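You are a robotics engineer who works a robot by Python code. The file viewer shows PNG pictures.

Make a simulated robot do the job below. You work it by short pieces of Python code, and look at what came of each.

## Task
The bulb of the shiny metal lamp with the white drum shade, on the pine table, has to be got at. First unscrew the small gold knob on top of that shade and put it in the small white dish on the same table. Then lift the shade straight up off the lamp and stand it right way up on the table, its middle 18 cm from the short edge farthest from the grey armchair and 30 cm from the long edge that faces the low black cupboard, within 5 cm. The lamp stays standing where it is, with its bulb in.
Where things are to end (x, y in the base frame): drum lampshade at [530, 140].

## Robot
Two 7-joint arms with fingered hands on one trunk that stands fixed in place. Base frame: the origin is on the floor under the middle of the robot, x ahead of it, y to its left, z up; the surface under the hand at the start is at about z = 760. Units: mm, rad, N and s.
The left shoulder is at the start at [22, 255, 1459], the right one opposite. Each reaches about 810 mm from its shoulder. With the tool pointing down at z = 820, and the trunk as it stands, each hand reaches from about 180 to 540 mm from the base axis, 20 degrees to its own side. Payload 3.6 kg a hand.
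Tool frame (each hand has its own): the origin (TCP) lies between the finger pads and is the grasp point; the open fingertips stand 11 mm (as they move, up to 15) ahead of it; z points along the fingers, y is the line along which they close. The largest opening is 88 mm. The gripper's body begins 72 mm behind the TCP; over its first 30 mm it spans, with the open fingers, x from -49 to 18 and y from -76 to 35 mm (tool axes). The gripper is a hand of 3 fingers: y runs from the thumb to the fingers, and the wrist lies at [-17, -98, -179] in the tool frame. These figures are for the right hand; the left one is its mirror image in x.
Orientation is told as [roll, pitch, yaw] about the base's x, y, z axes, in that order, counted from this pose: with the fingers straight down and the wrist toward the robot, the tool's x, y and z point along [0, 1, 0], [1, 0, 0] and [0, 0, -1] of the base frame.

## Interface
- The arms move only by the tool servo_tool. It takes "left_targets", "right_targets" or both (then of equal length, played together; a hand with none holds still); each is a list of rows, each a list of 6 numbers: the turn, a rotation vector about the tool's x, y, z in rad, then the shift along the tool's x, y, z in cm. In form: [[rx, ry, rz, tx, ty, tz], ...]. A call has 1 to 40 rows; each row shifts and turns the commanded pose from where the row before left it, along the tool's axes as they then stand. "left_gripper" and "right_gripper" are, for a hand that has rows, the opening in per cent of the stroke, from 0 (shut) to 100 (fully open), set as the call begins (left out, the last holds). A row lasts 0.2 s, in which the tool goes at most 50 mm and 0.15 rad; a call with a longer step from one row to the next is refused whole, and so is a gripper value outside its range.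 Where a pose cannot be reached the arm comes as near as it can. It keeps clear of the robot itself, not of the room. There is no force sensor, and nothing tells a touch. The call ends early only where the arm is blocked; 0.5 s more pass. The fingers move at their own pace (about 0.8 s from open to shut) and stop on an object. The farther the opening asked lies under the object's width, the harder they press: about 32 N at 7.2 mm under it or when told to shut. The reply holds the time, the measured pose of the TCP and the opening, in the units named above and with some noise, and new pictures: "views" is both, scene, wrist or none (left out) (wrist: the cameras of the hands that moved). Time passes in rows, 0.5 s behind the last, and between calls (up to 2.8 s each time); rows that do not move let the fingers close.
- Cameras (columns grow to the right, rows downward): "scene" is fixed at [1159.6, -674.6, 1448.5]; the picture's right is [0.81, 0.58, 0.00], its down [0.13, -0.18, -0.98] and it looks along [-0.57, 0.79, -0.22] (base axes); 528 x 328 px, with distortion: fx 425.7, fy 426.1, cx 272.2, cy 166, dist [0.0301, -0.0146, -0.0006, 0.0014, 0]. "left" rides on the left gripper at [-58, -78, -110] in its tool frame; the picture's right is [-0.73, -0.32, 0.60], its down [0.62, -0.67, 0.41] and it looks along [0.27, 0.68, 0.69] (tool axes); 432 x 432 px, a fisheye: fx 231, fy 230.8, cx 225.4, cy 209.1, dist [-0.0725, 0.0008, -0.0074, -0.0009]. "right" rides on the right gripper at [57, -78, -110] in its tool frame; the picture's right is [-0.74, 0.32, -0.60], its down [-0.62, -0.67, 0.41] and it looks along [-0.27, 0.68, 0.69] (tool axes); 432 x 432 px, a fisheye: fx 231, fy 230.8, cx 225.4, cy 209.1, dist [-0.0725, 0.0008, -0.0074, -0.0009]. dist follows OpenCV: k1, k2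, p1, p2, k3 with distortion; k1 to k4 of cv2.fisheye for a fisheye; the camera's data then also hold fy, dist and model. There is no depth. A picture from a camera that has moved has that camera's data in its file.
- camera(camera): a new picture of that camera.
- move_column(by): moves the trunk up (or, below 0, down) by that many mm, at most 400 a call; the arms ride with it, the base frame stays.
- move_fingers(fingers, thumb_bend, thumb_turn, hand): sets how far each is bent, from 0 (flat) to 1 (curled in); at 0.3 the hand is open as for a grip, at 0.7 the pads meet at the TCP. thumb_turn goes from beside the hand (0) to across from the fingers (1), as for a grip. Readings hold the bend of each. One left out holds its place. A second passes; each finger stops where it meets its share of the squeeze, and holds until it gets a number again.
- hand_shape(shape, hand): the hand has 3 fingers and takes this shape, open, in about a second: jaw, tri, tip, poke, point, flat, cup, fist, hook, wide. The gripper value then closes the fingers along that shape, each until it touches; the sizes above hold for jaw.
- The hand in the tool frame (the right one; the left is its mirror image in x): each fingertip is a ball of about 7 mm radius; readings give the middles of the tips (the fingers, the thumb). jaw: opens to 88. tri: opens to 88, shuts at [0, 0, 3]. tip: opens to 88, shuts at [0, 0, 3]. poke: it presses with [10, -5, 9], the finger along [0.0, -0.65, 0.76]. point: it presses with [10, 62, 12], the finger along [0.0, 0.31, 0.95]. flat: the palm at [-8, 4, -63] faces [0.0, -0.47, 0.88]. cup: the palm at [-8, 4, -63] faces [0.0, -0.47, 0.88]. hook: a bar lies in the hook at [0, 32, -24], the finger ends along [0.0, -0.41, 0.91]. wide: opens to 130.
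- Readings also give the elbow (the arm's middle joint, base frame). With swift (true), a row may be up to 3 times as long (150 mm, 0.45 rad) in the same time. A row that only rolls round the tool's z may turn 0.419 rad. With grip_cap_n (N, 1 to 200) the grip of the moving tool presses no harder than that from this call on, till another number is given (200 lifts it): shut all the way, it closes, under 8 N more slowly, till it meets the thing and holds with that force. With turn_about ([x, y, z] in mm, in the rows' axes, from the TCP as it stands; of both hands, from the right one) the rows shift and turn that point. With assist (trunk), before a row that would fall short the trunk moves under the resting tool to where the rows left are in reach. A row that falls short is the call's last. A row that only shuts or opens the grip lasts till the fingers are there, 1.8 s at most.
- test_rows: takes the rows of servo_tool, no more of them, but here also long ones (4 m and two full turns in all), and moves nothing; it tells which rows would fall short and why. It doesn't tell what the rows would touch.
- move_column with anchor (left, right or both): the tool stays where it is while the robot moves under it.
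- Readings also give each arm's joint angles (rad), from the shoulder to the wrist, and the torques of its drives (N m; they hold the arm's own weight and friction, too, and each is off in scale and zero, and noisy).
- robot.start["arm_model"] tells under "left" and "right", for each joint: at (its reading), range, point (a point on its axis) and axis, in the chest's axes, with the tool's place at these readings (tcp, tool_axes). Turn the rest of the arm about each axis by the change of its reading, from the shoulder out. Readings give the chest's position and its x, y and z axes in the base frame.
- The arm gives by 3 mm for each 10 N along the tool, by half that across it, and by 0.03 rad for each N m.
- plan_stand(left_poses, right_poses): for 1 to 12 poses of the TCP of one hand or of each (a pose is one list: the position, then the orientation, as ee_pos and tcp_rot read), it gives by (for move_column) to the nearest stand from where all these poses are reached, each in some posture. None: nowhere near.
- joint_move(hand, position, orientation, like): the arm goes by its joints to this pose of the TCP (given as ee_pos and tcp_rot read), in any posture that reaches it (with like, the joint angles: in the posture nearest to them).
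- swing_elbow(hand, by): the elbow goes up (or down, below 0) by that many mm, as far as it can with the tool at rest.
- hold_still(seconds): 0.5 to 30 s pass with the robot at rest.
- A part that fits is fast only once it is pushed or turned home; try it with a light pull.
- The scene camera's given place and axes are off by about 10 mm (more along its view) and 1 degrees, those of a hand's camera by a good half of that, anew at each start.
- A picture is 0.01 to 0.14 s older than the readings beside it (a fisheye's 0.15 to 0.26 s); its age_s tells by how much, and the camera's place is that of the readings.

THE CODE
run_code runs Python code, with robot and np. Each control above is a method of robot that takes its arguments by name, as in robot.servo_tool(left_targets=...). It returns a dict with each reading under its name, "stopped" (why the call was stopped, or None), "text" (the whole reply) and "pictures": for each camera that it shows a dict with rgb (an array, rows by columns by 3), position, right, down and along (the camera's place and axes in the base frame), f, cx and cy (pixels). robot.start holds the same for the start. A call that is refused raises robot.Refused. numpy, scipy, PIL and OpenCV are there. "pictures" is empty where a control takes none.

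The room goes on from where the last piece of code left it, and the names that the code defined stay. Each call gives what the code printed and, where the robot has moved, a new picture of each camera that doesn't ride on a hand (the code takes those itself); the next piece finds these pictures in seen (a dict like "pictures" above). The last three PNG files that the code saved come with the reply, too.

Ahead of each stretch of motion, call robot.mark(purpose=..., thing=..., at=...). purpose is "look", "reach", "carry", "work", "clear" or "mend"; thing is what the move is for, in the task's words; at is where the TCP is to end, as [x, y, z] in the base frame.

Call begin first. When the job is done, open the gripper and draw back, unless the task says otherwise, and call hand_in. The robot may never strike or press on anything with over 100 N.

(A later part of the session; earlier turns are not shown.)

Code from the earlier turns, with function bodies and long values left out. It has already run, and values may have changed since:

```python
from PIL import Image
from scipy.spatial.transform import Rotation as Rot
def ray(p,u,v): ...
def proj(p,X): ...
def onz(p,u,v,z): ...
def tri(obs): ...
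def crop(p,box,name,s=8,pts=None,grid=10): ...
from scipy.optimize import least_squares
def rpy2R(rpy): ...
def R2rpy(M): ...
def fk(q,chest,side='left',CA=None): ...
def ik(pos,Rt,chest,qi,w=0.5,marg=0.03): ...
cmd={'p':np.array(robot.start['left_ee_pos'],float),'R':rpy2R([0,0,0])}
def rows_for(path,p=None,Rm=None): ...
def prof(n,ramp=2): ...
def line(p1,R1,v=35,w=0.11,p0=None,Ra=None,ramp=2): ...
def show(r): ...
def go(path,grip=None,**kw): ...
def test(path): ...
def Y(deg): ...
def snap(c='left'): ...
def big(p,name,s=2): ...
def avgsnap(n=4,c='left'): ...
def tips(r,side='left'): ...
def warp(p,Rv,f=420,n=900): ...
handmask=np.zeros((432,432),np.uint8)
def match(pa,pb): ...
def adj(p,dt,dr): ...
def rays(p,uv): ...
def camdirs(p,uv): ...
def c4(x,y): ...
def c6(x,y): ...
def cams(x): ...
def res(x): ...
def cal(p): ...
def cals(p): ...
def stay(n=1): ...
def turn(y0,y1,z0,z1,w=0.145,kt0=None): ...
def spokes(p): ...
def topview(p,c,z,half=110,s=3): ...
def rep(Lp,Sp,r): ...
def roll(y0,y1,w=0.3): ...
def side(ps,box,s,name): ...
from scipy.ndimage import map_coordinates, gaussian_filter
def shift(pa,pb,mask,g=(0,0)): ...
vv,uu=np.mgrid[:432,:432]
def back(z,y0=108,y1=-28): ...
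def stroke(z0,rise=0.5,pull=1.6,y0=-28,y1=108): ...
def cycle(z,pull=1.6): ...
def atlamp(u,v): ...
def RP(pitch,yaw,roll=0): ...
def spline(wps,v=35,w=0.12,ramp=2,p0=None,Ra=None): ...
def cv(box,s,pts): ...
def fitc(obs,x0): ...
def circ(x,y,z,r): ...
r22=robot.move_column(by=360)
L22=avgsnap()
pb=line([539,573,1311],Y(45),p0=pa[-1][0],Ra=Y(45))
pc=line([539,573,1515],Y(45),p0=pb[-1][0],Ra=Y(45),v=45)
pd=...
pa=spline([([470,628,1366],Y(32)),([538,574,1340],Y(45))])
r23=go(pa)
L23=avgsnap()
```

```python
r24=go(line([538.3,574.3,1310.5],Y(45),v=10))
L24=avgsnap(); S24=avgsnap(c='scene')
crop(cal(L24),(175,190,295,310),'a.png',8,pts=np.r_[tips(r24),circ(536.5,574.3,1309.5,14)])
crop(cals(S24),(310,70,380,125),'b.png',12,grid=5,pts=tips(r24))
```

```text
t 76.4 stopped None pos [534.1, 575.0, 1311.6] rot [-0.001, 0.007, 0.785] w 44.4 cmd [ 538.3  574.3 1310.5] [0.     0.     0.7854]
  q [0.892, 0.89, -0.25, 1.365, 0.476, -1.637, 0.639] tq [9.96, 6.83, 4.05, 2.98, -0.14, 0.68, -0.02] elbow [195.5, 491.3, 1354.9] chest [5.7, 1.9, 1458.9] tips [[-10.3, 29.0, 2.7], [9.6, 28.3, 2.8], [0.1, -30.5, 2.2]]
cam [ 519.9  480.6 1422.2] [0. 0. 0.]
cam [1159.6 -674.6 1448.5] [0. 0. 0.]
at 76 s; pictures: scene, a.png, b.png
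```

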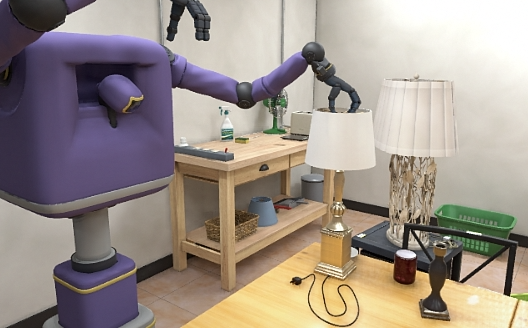

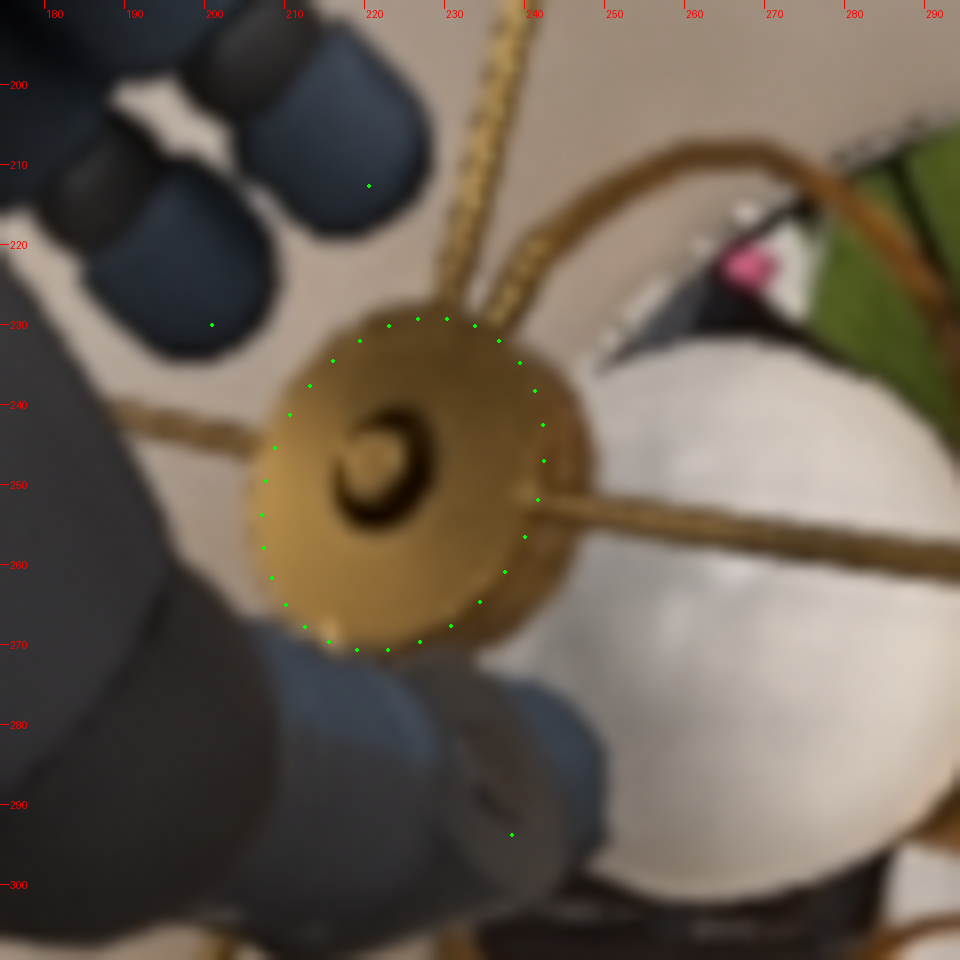

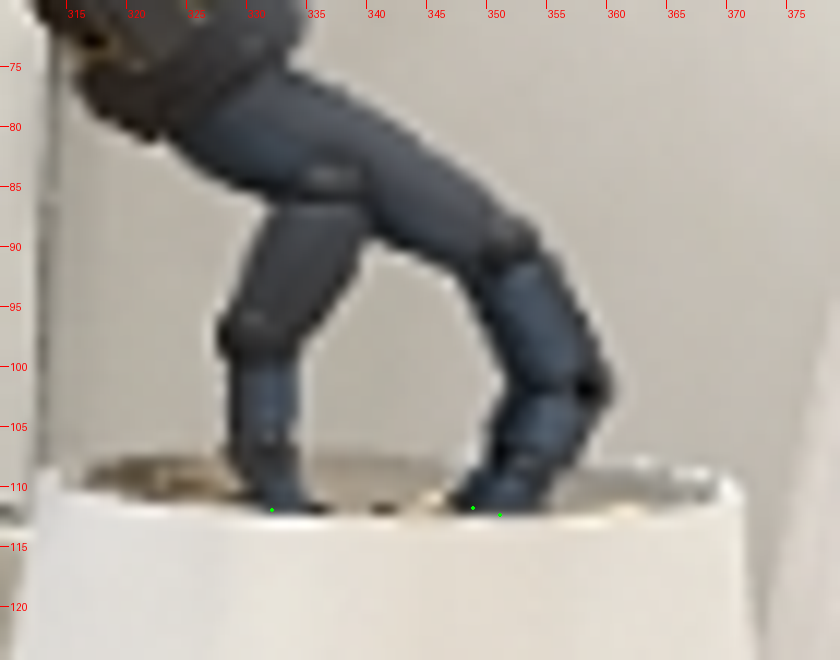

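```python
r25=go(stay(1),grip=0,grip_cap_n=8)
L25=avgsnap(); S25=avgsnap(c='scene')
crop(cal(L25),(175,190,295,310),'a.png',8,pts=np.r_[tips(r25)])
side([S24,S25],(295,70,385,180),7,'b.png')
```

```text
t 77.7 stopped None pos [534.0, 575.0, 1311.5] rot [-0.001, 0.007, 0.785] w 26.1 cmd [ 538.3  574.3 1310.5] [0.     0.     0.7854]
  q [0.894, 0.89, -0.251, 1.365, 0.476, -1.637, 0.639] tq [9.91, 6.96, 3.98, 2.78, -0.14, 0.68, 0.0] elbow [195.5, 491.3, 1354.9] chest [5.7, 1.9, 1458.9] tips [[-9.6, 19.4, 3.1], [10.0, 18.7, 3.0], [0.1, -21.4, 1.5]]
cam [ 519.9  480.6 1422.1] [0. 0. 0.]
cam [1159.6 -674.6 1448.5] [0. 0. 0.]
at 78 s; pictures: scene, a.png, b.png
```

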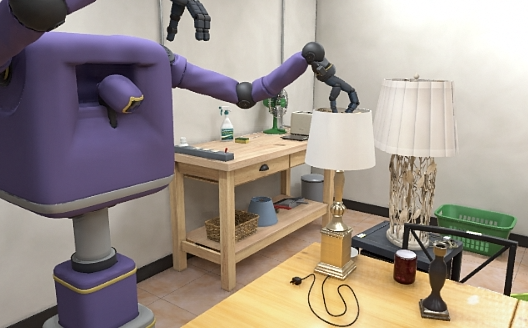

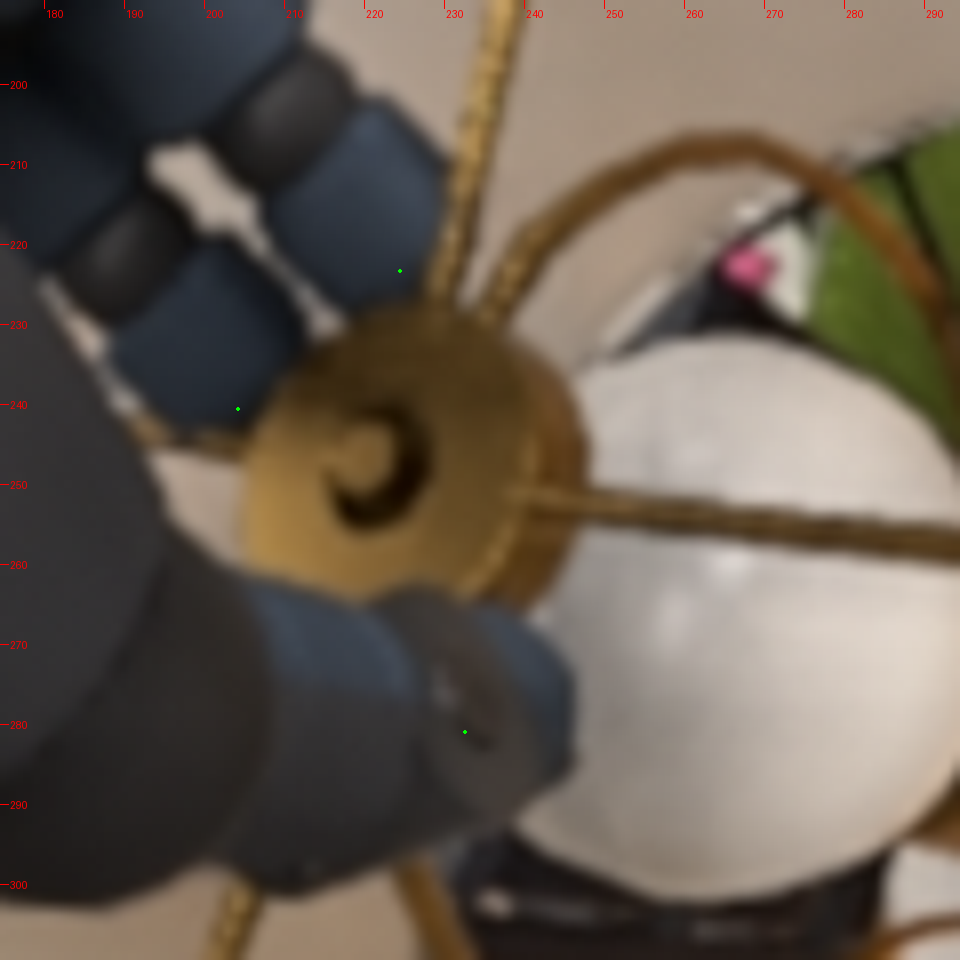

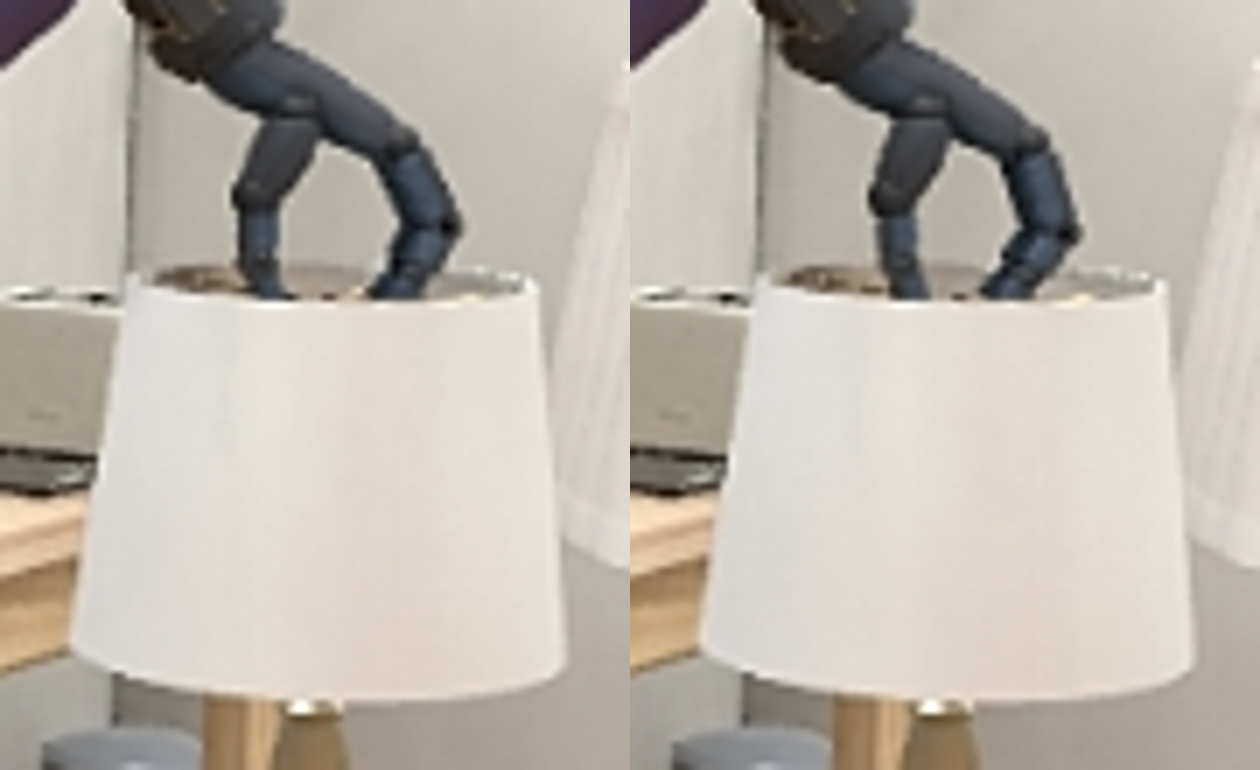

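```python
robot.mark(purpose='carry',thing='drum lampshade',at=[530,140,928])
r26=go(line(cmd['p']+[0,0,7],Y(45),v=2))
L26=avgsnap(); S26=avgsnap(c='scene')
side([L25,L26],(175,190,295,310),6,'a.png')
d=np.abs(S26['rgb'].astype(int)-S25['rgb']).sum(-1).clip(0,255).astype(np.uint8)
Image.fromarray(np.hstack([np.array(Image.fromarray(S26['rgb'][60:300,280:400]).resize((480,960),Image.BICUBIC)),np.array(Image.fromarray(d[60:300,280:400]).resize((480,960)).convert('RGB'))])).save('b.png')
```

```text
t 79.2 stopped None pos [535.5, 575.1, 1317.8] rot [-0.001, 0.007, 0.785] w 25.0 cmd [ 538.3  574.3 1317.5] [0.     0.     0.7854]
  q [0.916, 0.885, -0.257, 1.356, 0.473, -1.649, 0.63] tq [11.27, 6.97, 4.3, 2.71, -0.16, 0.69, -0.04] elbow [198.0, 493.5, 1356.0] chest [5.8, 2.0, 1458.9] tips [[-9.1, 18.9, 3.6], [10.2, 18.4, 2.8], [0.7, -21.1, 1.4]]
cam [ 521.1  480.3 1428.2] [0. 0. 0.]
cam [1159.6 -674.6 1448.5] [0. 0. 0.]
at 79 s; pictures: scene, a.png, b.png
```

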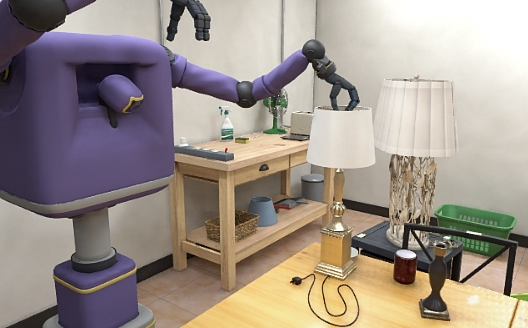

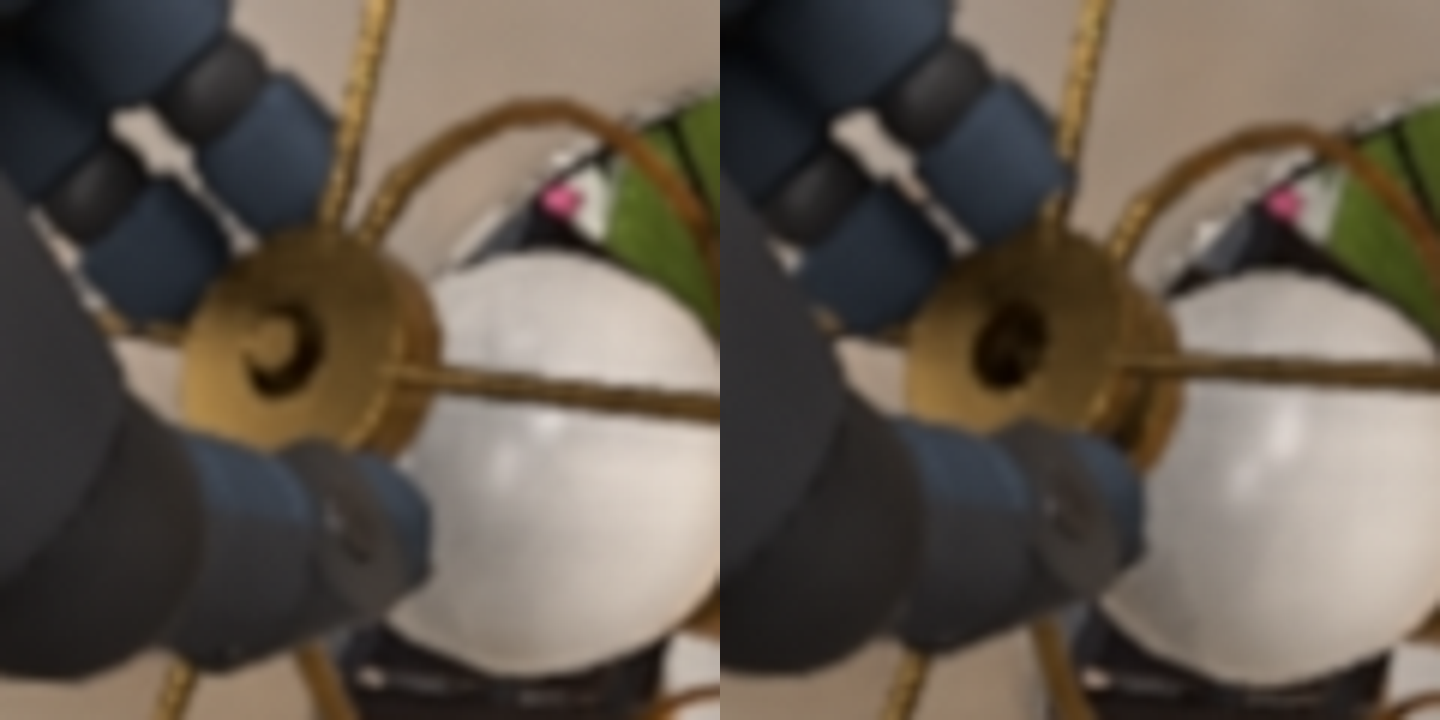

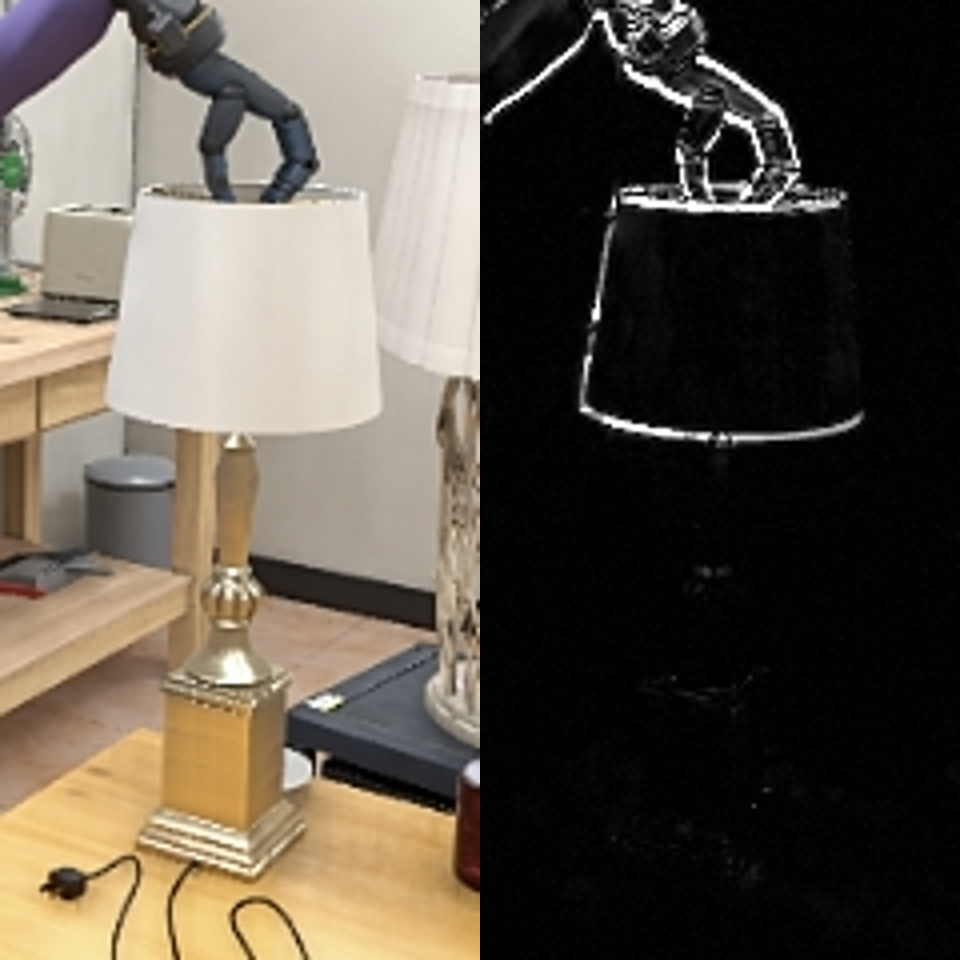

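```python
mhub=(np.hypot(uu-223,vv-248.5)<24)&(np.hypot(uu-223,vv-248.5)>13)&(uu<236)&(vv<259)
mhole=(np.hypot(uu-223,vv-248.5)<10)
r27=go(line(cmd['p']+[0,0,3],Y(45),v=1.2),grip=0,grip_cap_n=18)
L27=avgsnap()
r28=robot.hold_still(seconds=2); show(r28)
L28=avgsnap(); S28=avgsnap(c='scene')
side([L26,L27,L28],(175,190,295,310),4,'a.png')
print(shift(L25,L26,mhub),shift(L26,L27,mhub),shift(L27,L28,mhub),shift(L27,L28,mhole))
side([S26,S28],(295,70,385,180),7,'b.png')
```

```text
t 80.3 stopped None pos [535.5, 575.5, 1319.1] rot [-0.001, 0.007, 0.785] w 19.9 cmd [ 538.3  574.3 1320.5] [0.     0.     0.7854]
  q [0.925, 0.885, -0.257, 1.354, 0.473, -1.653, 0.628] tq [11.36, 6.69, 3.94, 2.72, -0.22, 0.83, -0.05] elbow [200.8, 489.4, 1358.0] chest [5.8, 2.0, 1458.9] tips [[-9.9, 15.6, 3.2], [10.5, 15.8, 3.4], [0.2, -19.8, 1.9]]
cam [ 520.9  480.6 1431.2] [0. 0. 0.]
t 82.3 stopped None pos [535.5, 575.5, 1319.5] rot [-0.001, 0.006, 0.785] w 10.7 cmd [ 538.3  574.3 1320.5] [0.     0.     0.7854]
  q [0.927, 0.885, -0.258, 1.353, 0.473, -1.655, 0.627] tq [10.51, 6.31, 3.64, 2.55, -0.11, 0.62, -0.09] elbow [200.8, 489.4, 1358.0] chest [5.6, 1.9, 1458.9] tips [[-9.8, 10.6, 2.4], [10.1, 10.7, 3.0], [0.9, -13.6, 1.7]]
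cam [ 520.9  480.6 1431.7] [0. 0. 0.]
cam [1159.6 -674.6 1448.5] [0. 0. 0.]
[0.3261 0.333 ] [0.876  0.6962] [1.8786 5.5459] [7.3843 1.4081]
at 82 s; pictures: scene, a.png, b.png
```

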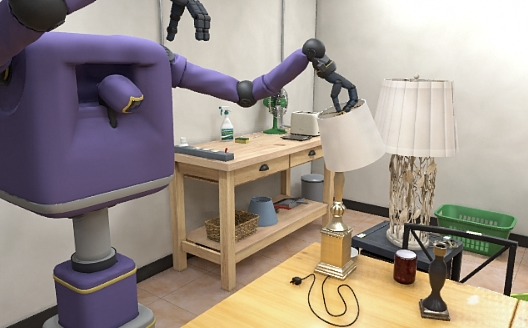

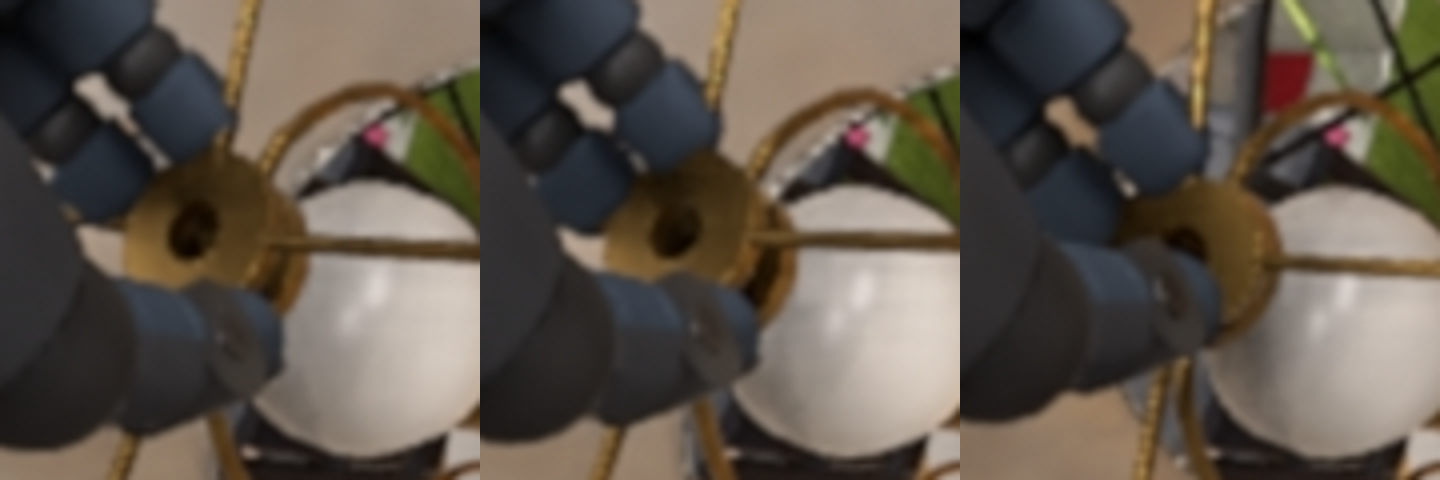

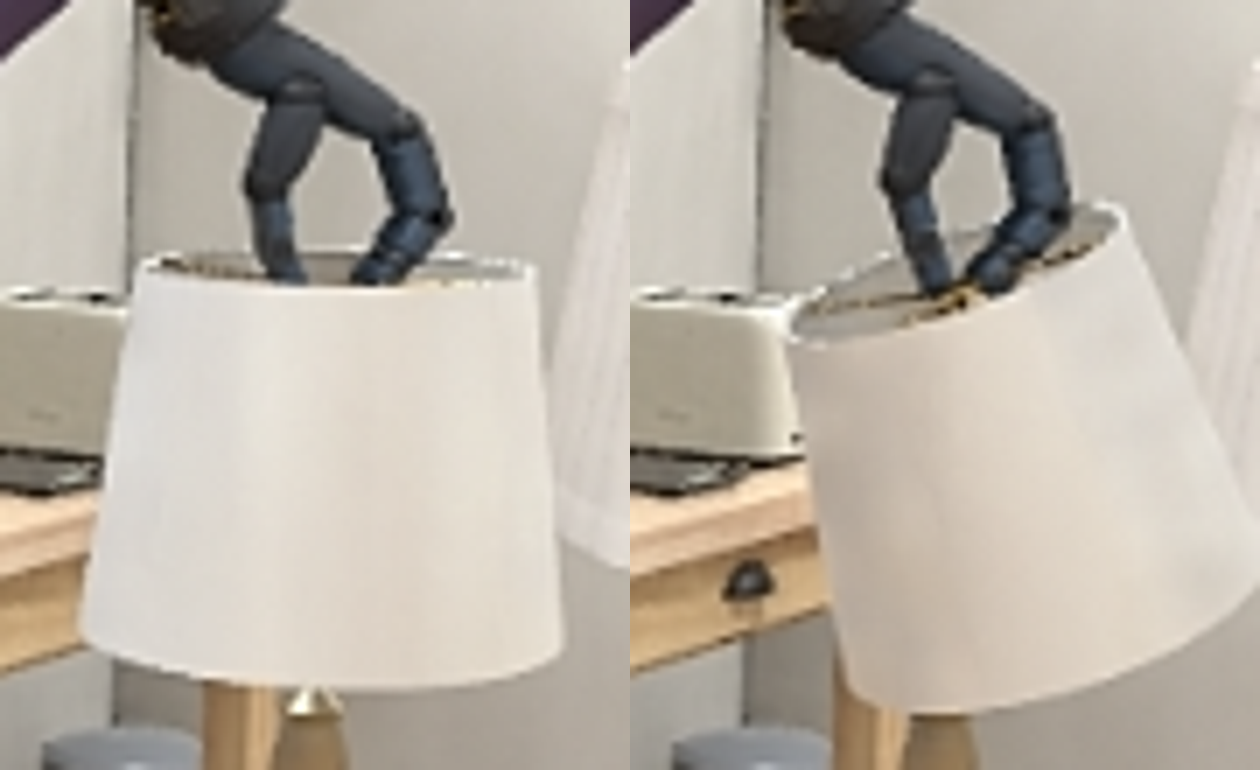

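```python
L29=avgsnap(); S29=avgsnap(c='scene'); R29=avgsnap(c='right')
big(L29,'a.png'); crop(L29,(185,200,295,310),'b.png',9)
crop(S29,(300,70,400,300),'c.png',5)
print(np.abs(S29['rgb'].astype(int)-S28['rgb']).max())
```

```text
cam [ 520.9  480.6 1431.7] [0. 0. 0.]
cam [1159.6 -674.6 1448.5] [0. 0. 0.]
cam [ 335.2   87.6 1624.2] [0. 0. 0.]
3
at 82 s; pictures: a.png, b.png, c.png
```

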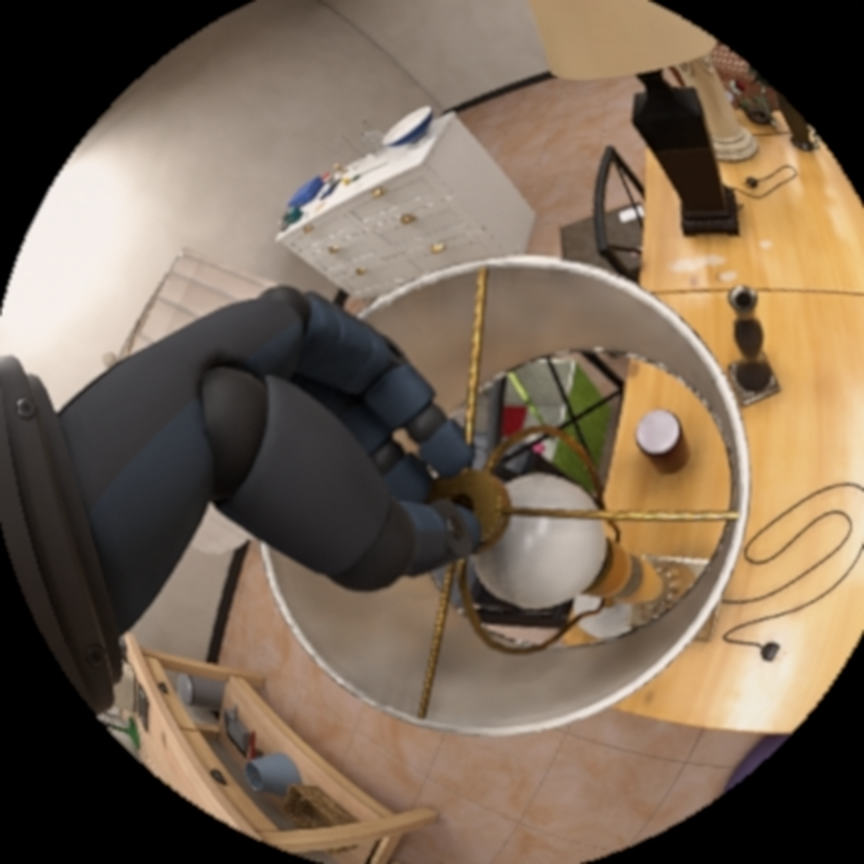

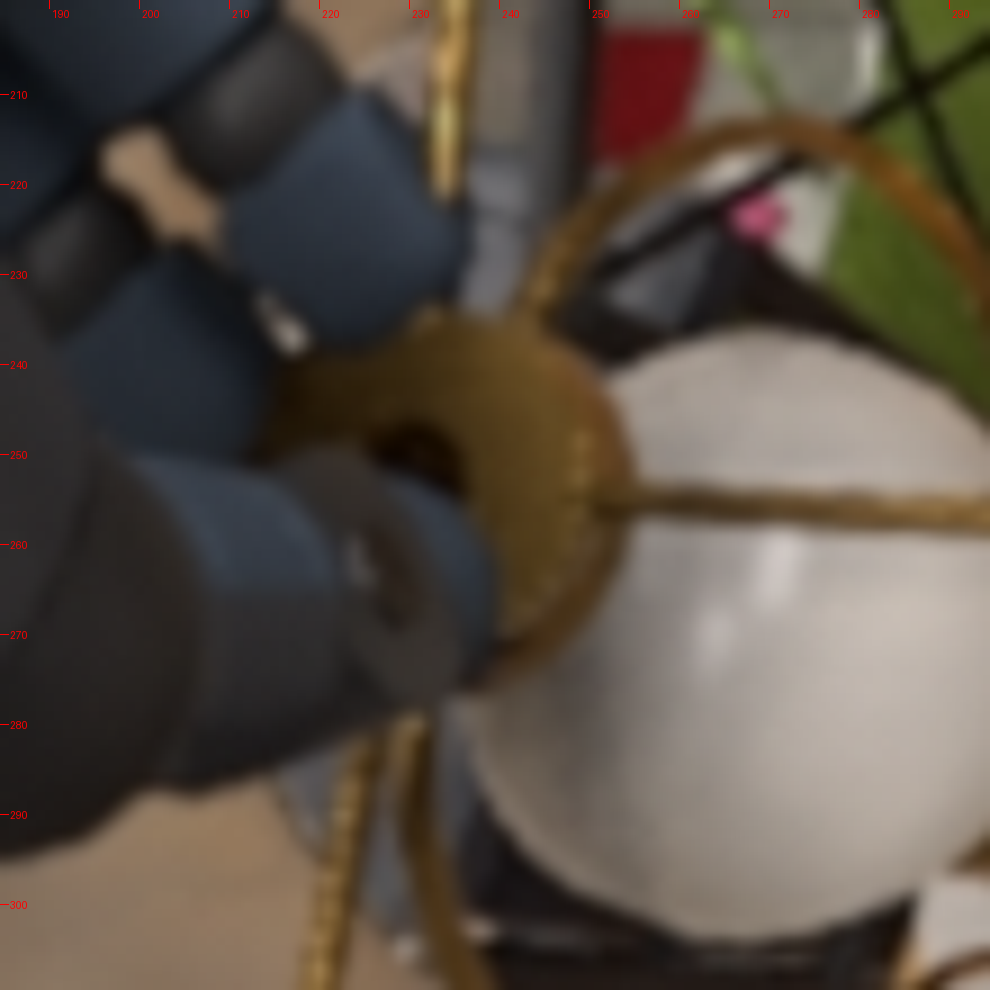

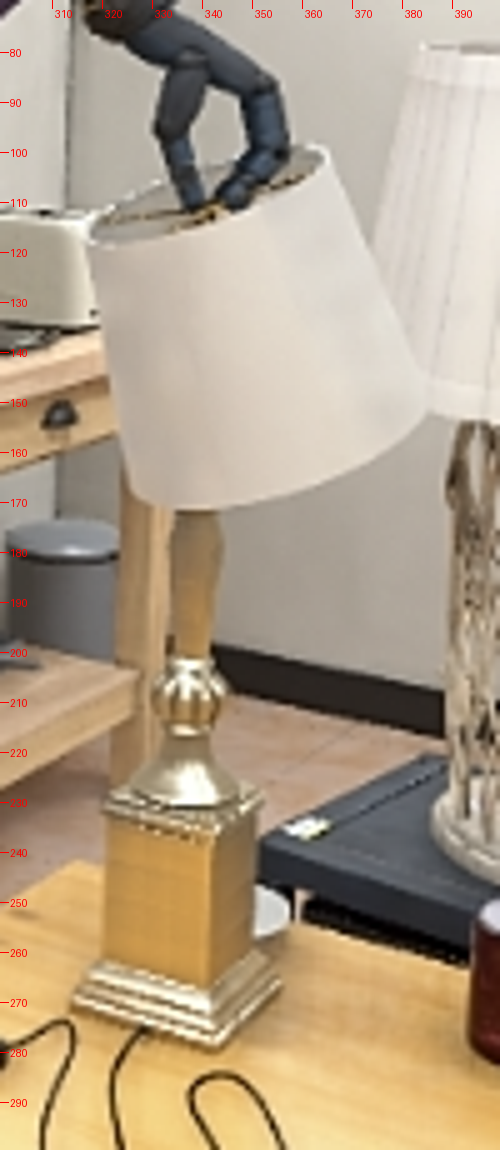

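```python
def rim_pts(p,cen,nrm,r=90.3,search=7):
    # bright ridge of the top rim, sought across the projected circle
    a=np.cross(nrm,[0,1,0]); a/=np.linalg.norm(a); b=np.cross(nrm,a); out=[]
    g=p['rgb'].astype(float); g=gaussian_filter(g[...,2]*0.7+g[...,1]*0.3,0.6); c=proj(p,cen)[0]
    for t in np.radians(np.arange(0,360,6)):
        q=proj(p,cen+r*(np.cos(t)*a+np.sin(t)*b))[0]
        if handmask[int(q[1]),int(q[0])] and q[1]<275: continue
        d=(q-c)/np.linalg.norm(q-c); s=np.arange(-search,search,.1); v=map_coordinates(g,[q[1]+s*d[1],q[0]+s*d[0]],order=3)
        i=np.argmax(v[10:-10]-0.5*(v[:-20]+v[20:]))+10
        out.append(q+s[i]*d)
    return np.array(out)
def nvec(a,b): return Rot.from_rotvec([a,b,0]).apply([0,0,1.])
def fitshade(p,uv,x0,hole=None,r=90.3,h=7.2):
    D=rays(p,uv); o=p['position']
    def f(x):
        n=nvec(*x[3:5]); c=x[:3]+h*n; X=o+D*(((c-o)@n)/(D@n))[:,None]; e=np.linalg.norm(X-c,axis=1)-r
        if hole is not None: e=np.r_[e,(proj(p,x[:3])[0]-hole)*2]
        return e
    s=least_squares(f,x0,loss='soft_l1',f_scale=.5,x_scale=[1,1,1,.01,.01]); return s.x,np.median(np.abs(s.fun))
def autofit(p,x0,hole=None):
    x_=np.array(x0,float)
    for s in(6,4,3):
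        n=nvec(*x_[3:5]); uv=rim_pts(p,x_[:3]+7.2*n,n,search=s); x_,e=fitshade(p,uv,x_,hole)
    return x_,e,uv
f24=autofit(cal(L24),[536.5,574.3,1309.5,0,0],(222.8,248.2)); print(f24[:2])
f26=autofit(cal(L26),[536.5,574.3,1315.5,0,0]); print(f26[:2])
f27=autofit(cal(L27),[536.5,574.3,1317.5,0,0]); print(f27[:2])
uv=np.array([(400,281),(460,263),(520,260),(600,276),(670,318),(720,385),(743,470),(735,560),(700,632),(640,692),(560,724),(480,732),(400,713),(330,668),(283,605),(266,552)])/2-.25
x1,e=fitshade(cal(L29),uv,[534,572,1314,.25,-.25],(230.5,252.5)); print(x1,e)
f29=autofit(cal(L29),x1,(230.5,252.5)); print(f29[:2],autofit(cal(L29),x1)[:2])
ml=(uu>256)&(uu<300)&(vv>205)&(vv<245)&(np.hypot(uu-268,vv-223)>8)
mb=(np.hypot(uu-268,vv-270)>29)&(np.hypot(uu-268,vv-270)<39)&((vv<245)|(vv>280))&(uu>250)
print('bulb shift 27->29',shift(L27,L29,mb),'24->29',shift(L24,L29,mb,(4,3)),'expected',proj(cal(L29),[536.5,574.3,1250])-proj(cal(L24),[536.5,574.3,1250]))
n=nvec(*f29[0][3:5]); print('normal',n,np.degrees(np.arccos(n[2])),np.degrees(np.arctan2(n[1],n[0])))
T=tips(r28); print('tips rel hub: along normal',(T-f29[0][:3])@n,'radial',np.linalg.norm(np.cross(T-f29[0][:3],n),axis=1))
T=tips(r25); print('tips at first grip',T-f24[0][:3])
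```

```text
(array([ 537.479 ,  576.3762, 1308.857 ,   -0.0088,    0.0018]), np.float64(0.16482413534364326))
(array([ 541.6845,  576.3466, 1314.194 ,    0.008 ,    0.0306]), np.float64(0.21888500921446763))
(array([ 541.2349,  575.3905, 1315.8559,    0.03  ,    0.038 ]), np.float64(0.5408012614696815))
[ 539.266   575.1573 1305.3953    0.3622   -0.2324] 2.1328200756078175
(array([ 540.5914,  570.2376, 1303.3929,    0.5307,   -0.2753]), np.float64(1.0716930403528124)) (array([ 552.6756,  573.6431, 1306.9044,    0.3427,    0.0548]), np.float64(0.08835359313697211))
bulb shift 27->29 [0.1578 0.1316] 24->29 [1.5235 3.2397] expected [[4.7214 3.0166]]
normal [-0.2592 -0.4996  0.8265] 34.255037279202135 -117.41996387352765
tips rel hub: along normal [ 5.9648  2.0129 17.8144] radial [16.4789 24.204  11.9223]
tips at first grip [[ 17.0164   5.5275  -0.5831]
 [  2.6678  18.898   -0.4978]
 [-18.6938 -16.4396   1.2927]]
at 82 s; pictures: none, as the robot has not moved
```

```python
def shade_pts(x_,k=48):
    Rm=Rot.from_rotvec([x_[3],x_[4],0]).as_matrix(); t=np.linspace(0,2*np.pi,k,endpoint=False)
    def c(r,z): return x_[:3]+np.stack([r*np.cos(t),r*np.sin(t),z+0*t],1)@Rm.T
    return np.r_[c(90.3,7.2),c(113,-166),[x_[:3]]]
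print(L29['age_s'],S29['age_s'])
xa=np.array([535,572,1313,.25,-.235])
crop(cal(L29),(120,110,400,390),'a.png',3,pts=shade_pts(xa))
crop(cals(S29),(300,85,400,185),'b.png',9,pts=shade_pts(xa))
crop(cal(L24),(120,110,400,390),'c.png',3,pts=shade_pts(f24[0]))
```

```text
0.205 0.095
at 82 s; pictures: a.png, b.png, c.png
```

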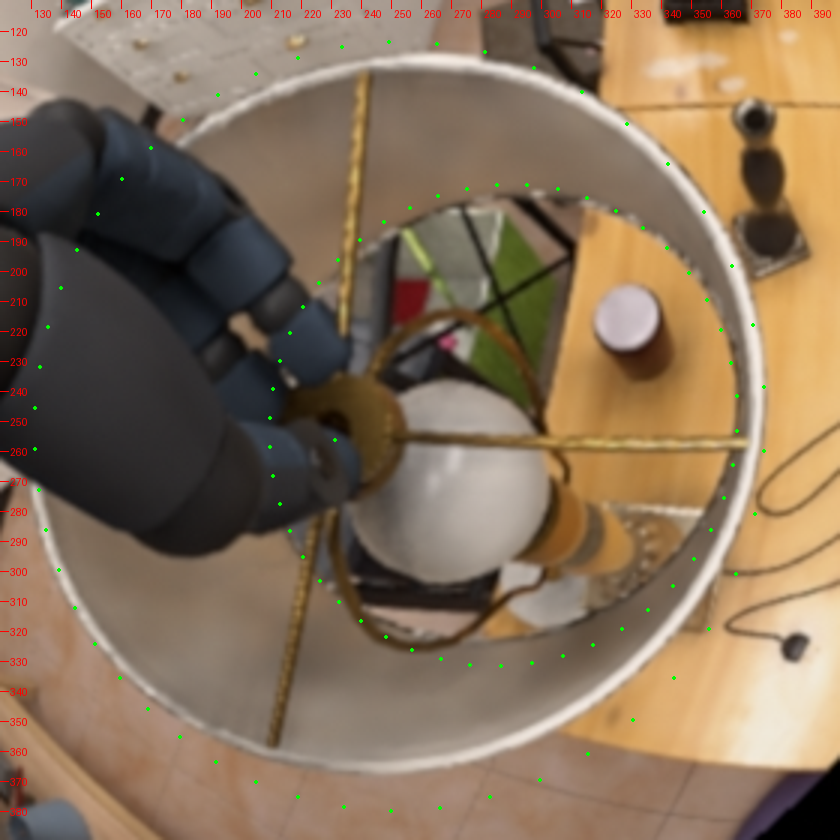

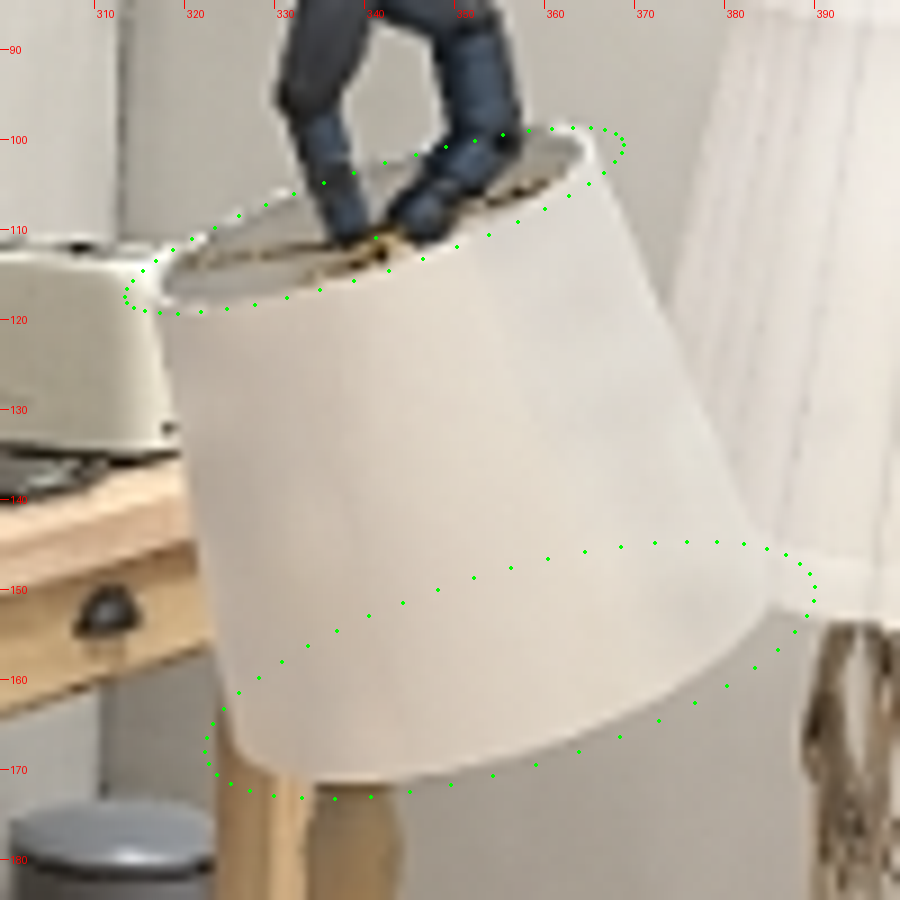

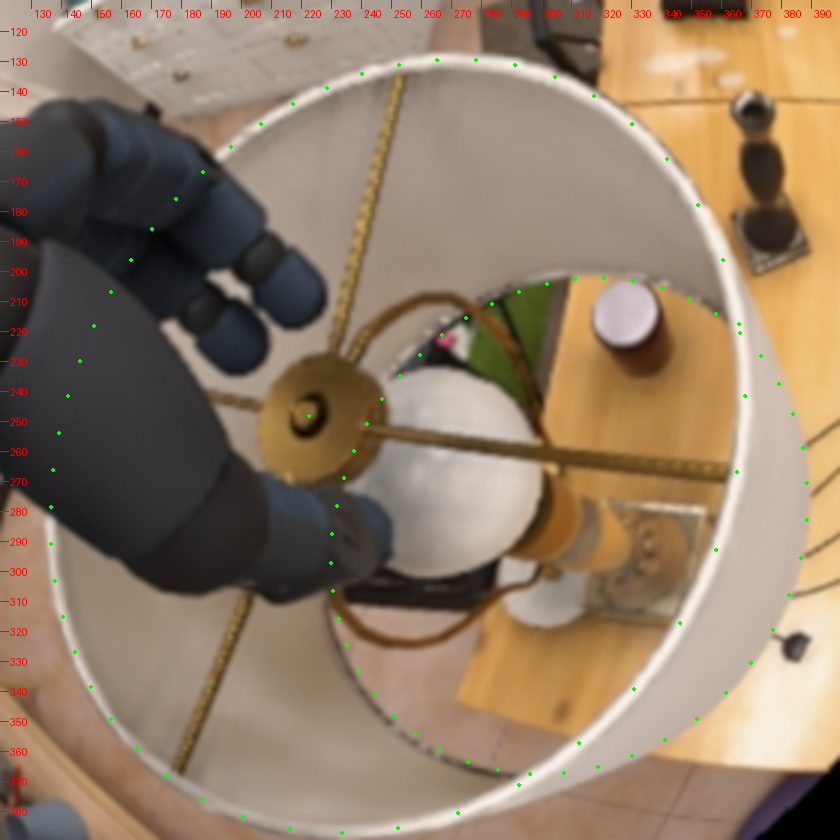

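```python
def model(x_,r,z,k=360):
    # x_: hub(3), tilt(2), s_along, s_across, phi
    Rm=Rot.from_rotvec([x_[3],x_[4],0]).as_matrix(); t=np.linspace(0,2*np.pi,k)
    u=np.array([np.cos(x_[7]),np.sin(x_[7]),0]); v=np.array([-u[1],u[0],0])
    return x_[:3]+(np.outer(r*x_[5]*np.cos(t),u)+np.outer(r*x_[6]*np.sin(t),v)+[0,0,z])@Rm.T
def dist2(p,X,uv):
    c=proj(p,X); out=[]
    for q in uv:
        d=np.linalg.norm(c-q,axis=1); i=min(max(np.argmin(d),1),len(c)-2); t=c[i+1]-c[i-1]; t/=np.linalg.norm(t); out.append(t[0]*(q-c[i])[1]-t[1]*(q-c[i])[0])
    return np.array(out)
def fitoval(p,top,bot,hole,x0,Sp=None,stop=None,sbot=None):
    def f(x_):
        o=[dist2(p,model(x_,90.3,7.2),top),(proj(p,x_[:3])[0]-hole)*1.5]
        if len(bot): o.append(dist2(p,model(x_,113,-166),bot))
        if Sp is not None: o+=[dist2(Sp,model(x_,91.5,7.2),stop),dist2(Sp,model(x_,114,-166),sbot)]
        o.append([(x_[7]-.785)*2])
        return np.concatenate(o)
    s=least_squares(f,x0,loss='soft_l1',x_scale=[1,1,1,.01,.01,.01,.01,.05]); return s.x,np.median(np.abs(s.fun))
bot29=cv((120,110),3,[(400,226),(460,205),(530,197),(600,205),(670,245),(720,320),(738,410),(722,500),(680,565),(620,615),(540,639)])
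top29=f29[2]
st=cv((300,85),9,[(155,300),(200,312),(300,297),(450,246),(595,150),(570,128)]); sb=cv((300,85),9,[(240,748),(300,776),(380,781),(480,767),(600,727),(700,675),(765,605)])
o29=fitoval(cal(L29),uv,bot29,(230.5,252.5),[535,572,1313,.25,-.235,.88,1.0,.785],cals(S29),st,sb); print(o29)
o29b=fitoval(cal(L29),uv,bot29,(230.5,252.5),o29[0]); print(o29b)
for nm,p,f,hole in(('24',L24,f24,(222.8,248.2)),('26',L26,f26,(223.0,247.7)),('27',L27,f27,(223.7,247.7))):
    print(nm,fitoval(cal(p),f[2],[],hole,np.r_[f[0],1,1,.785]))
xo=o29[0]
crop(cal(L29),(120,110,400,390),'a.png',3,pts=np.r_[model(xo,90.3,7.2,50),model(xo,113,-166,50),model(xo,14,0,20)])
crop(cals(S29),(300,85,400,185),'b.png',9,pts=np.r_[model(xo,90.3,7.2,50),model(xo,113,-166,50)])
```

```text
(array([ 537.0868,  572.8687, 1315.5346,    0.232 ,   -0.2443,    0.901 ,    0.99  ,    0.2747]), np.float64(0.7891426872050745))
(array([ 538.0328,  576.1139, 1311.1674,    0.2364,   -0.2361,    0.9318,    1.026 ,    0.2932]), np.float64(0.7762894499597994))
24 (array([ 537.3796,  576.3011, 1308.9498,   -0.009 ,   -0.0008,    0.9982,    0.9992,    0.8758]), np.float64(0.21108949635766533))
26 (array([ 540.5438,  584.3486, 1305.3387,    0.0114,   -0.0099,    1.059 ,    1.0971,    0.7177]), np.float64(0.2624806802830201))
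27 (array([ 539.2845,  578.165 , 1315.2115,   -0.0037,    0.0077,    1.001 ,    1.034 ,    0.2281]), np.float64(0.752685169434947))
at 82 s; pictures: a.png, b.png
```

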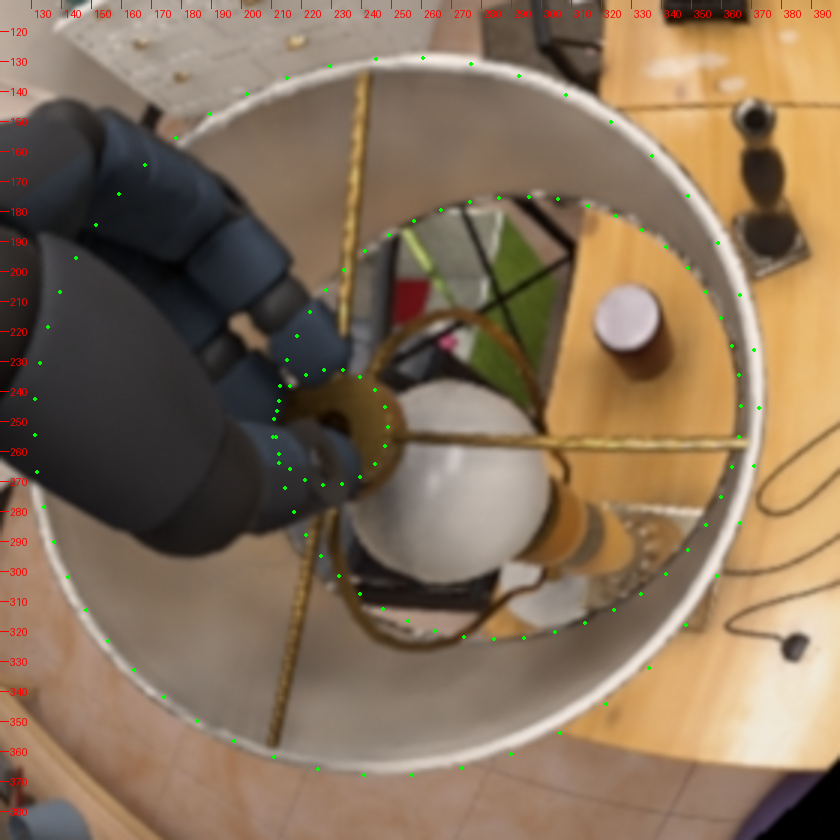

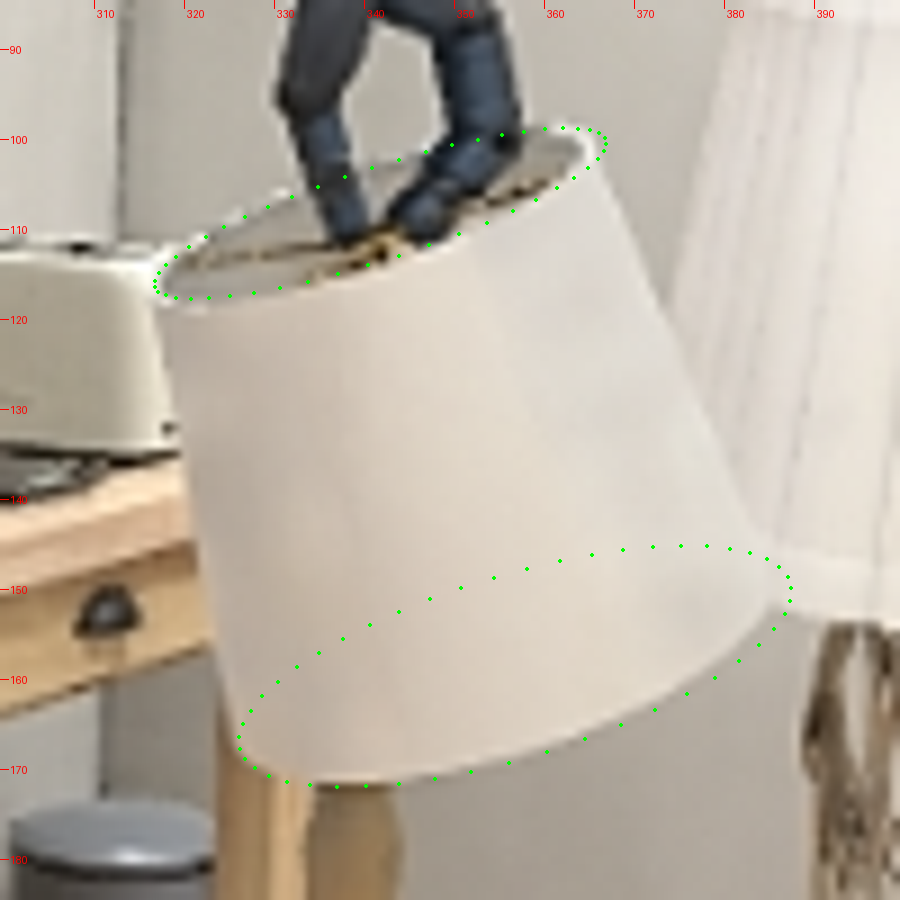

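```python
robot.mark(purpose='mend',thing='level the drum lampshade back onto its seat',at=[536,578,1318])
piv=cmd['p']+np.array([0,-3.5,-4.0]); ax=np.array([-0.228,0.24,0]); ax/=np.linalg.norm(ax)
path=[]
for t in prof(5):
    Q=Rot.from_rotvec(ax*np.radians(17)*t).as_matrix(); path.append((piv+np.array([0.3,3,-0.5])*t+Q@(cmd['p']-piv),Q@cmd['R']))
t=robot.test_rows(left_targets=rows_for(path))['text']; print(t)
if t.startswith('every'):
    r30=go(path,grip_cap_n=13)
    L30=avgsnap(); S30=avgsnap(c='scene')
    crop(L30,(120,110,400,390),'a.png',3); crop(L30,(185,200,295,310),'b.png',8); side([S24,S30],(295,70,395,180),7,'c.png')
```

```text
every row is in reach
left fingertips at the last pose, as now bent (base frame): [[549.0, 578.0, 1314.0], [535.0, 592.0, 1314.0], [526.0, 570.0, 1322.0]]
t 83.7 stopped None pos [537.7, 580.3, 1318.9] rot [0.01, 0.3, 0.785] w 9.2 cmd [ 539.4  578.  1319.1] [0.0078 0.2966 0.7866]
  q [1.215, 0.784, -0.339, 0.915, 0.497, -1.761, 0.438] tq [12.24, 3.67, 2.41, 3.63, -0.09, 0.61, -0.08] elbow [242.7, 473.4, 1405.7] chest [6.1, 2.0, 1458.9] tips [[-10.5, 9.0, 3.3], [9.9, 9.3, 3.4], [-0.3, -13.2, 2.7]]
cam [ 548.3  508.8 1449.1] [0. 0. 0.]
cam [1159.6 -674.6 1448.5] [0. 0. 0.]
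at 84 s; pictures: scene, a.png, b.png, c.png
```

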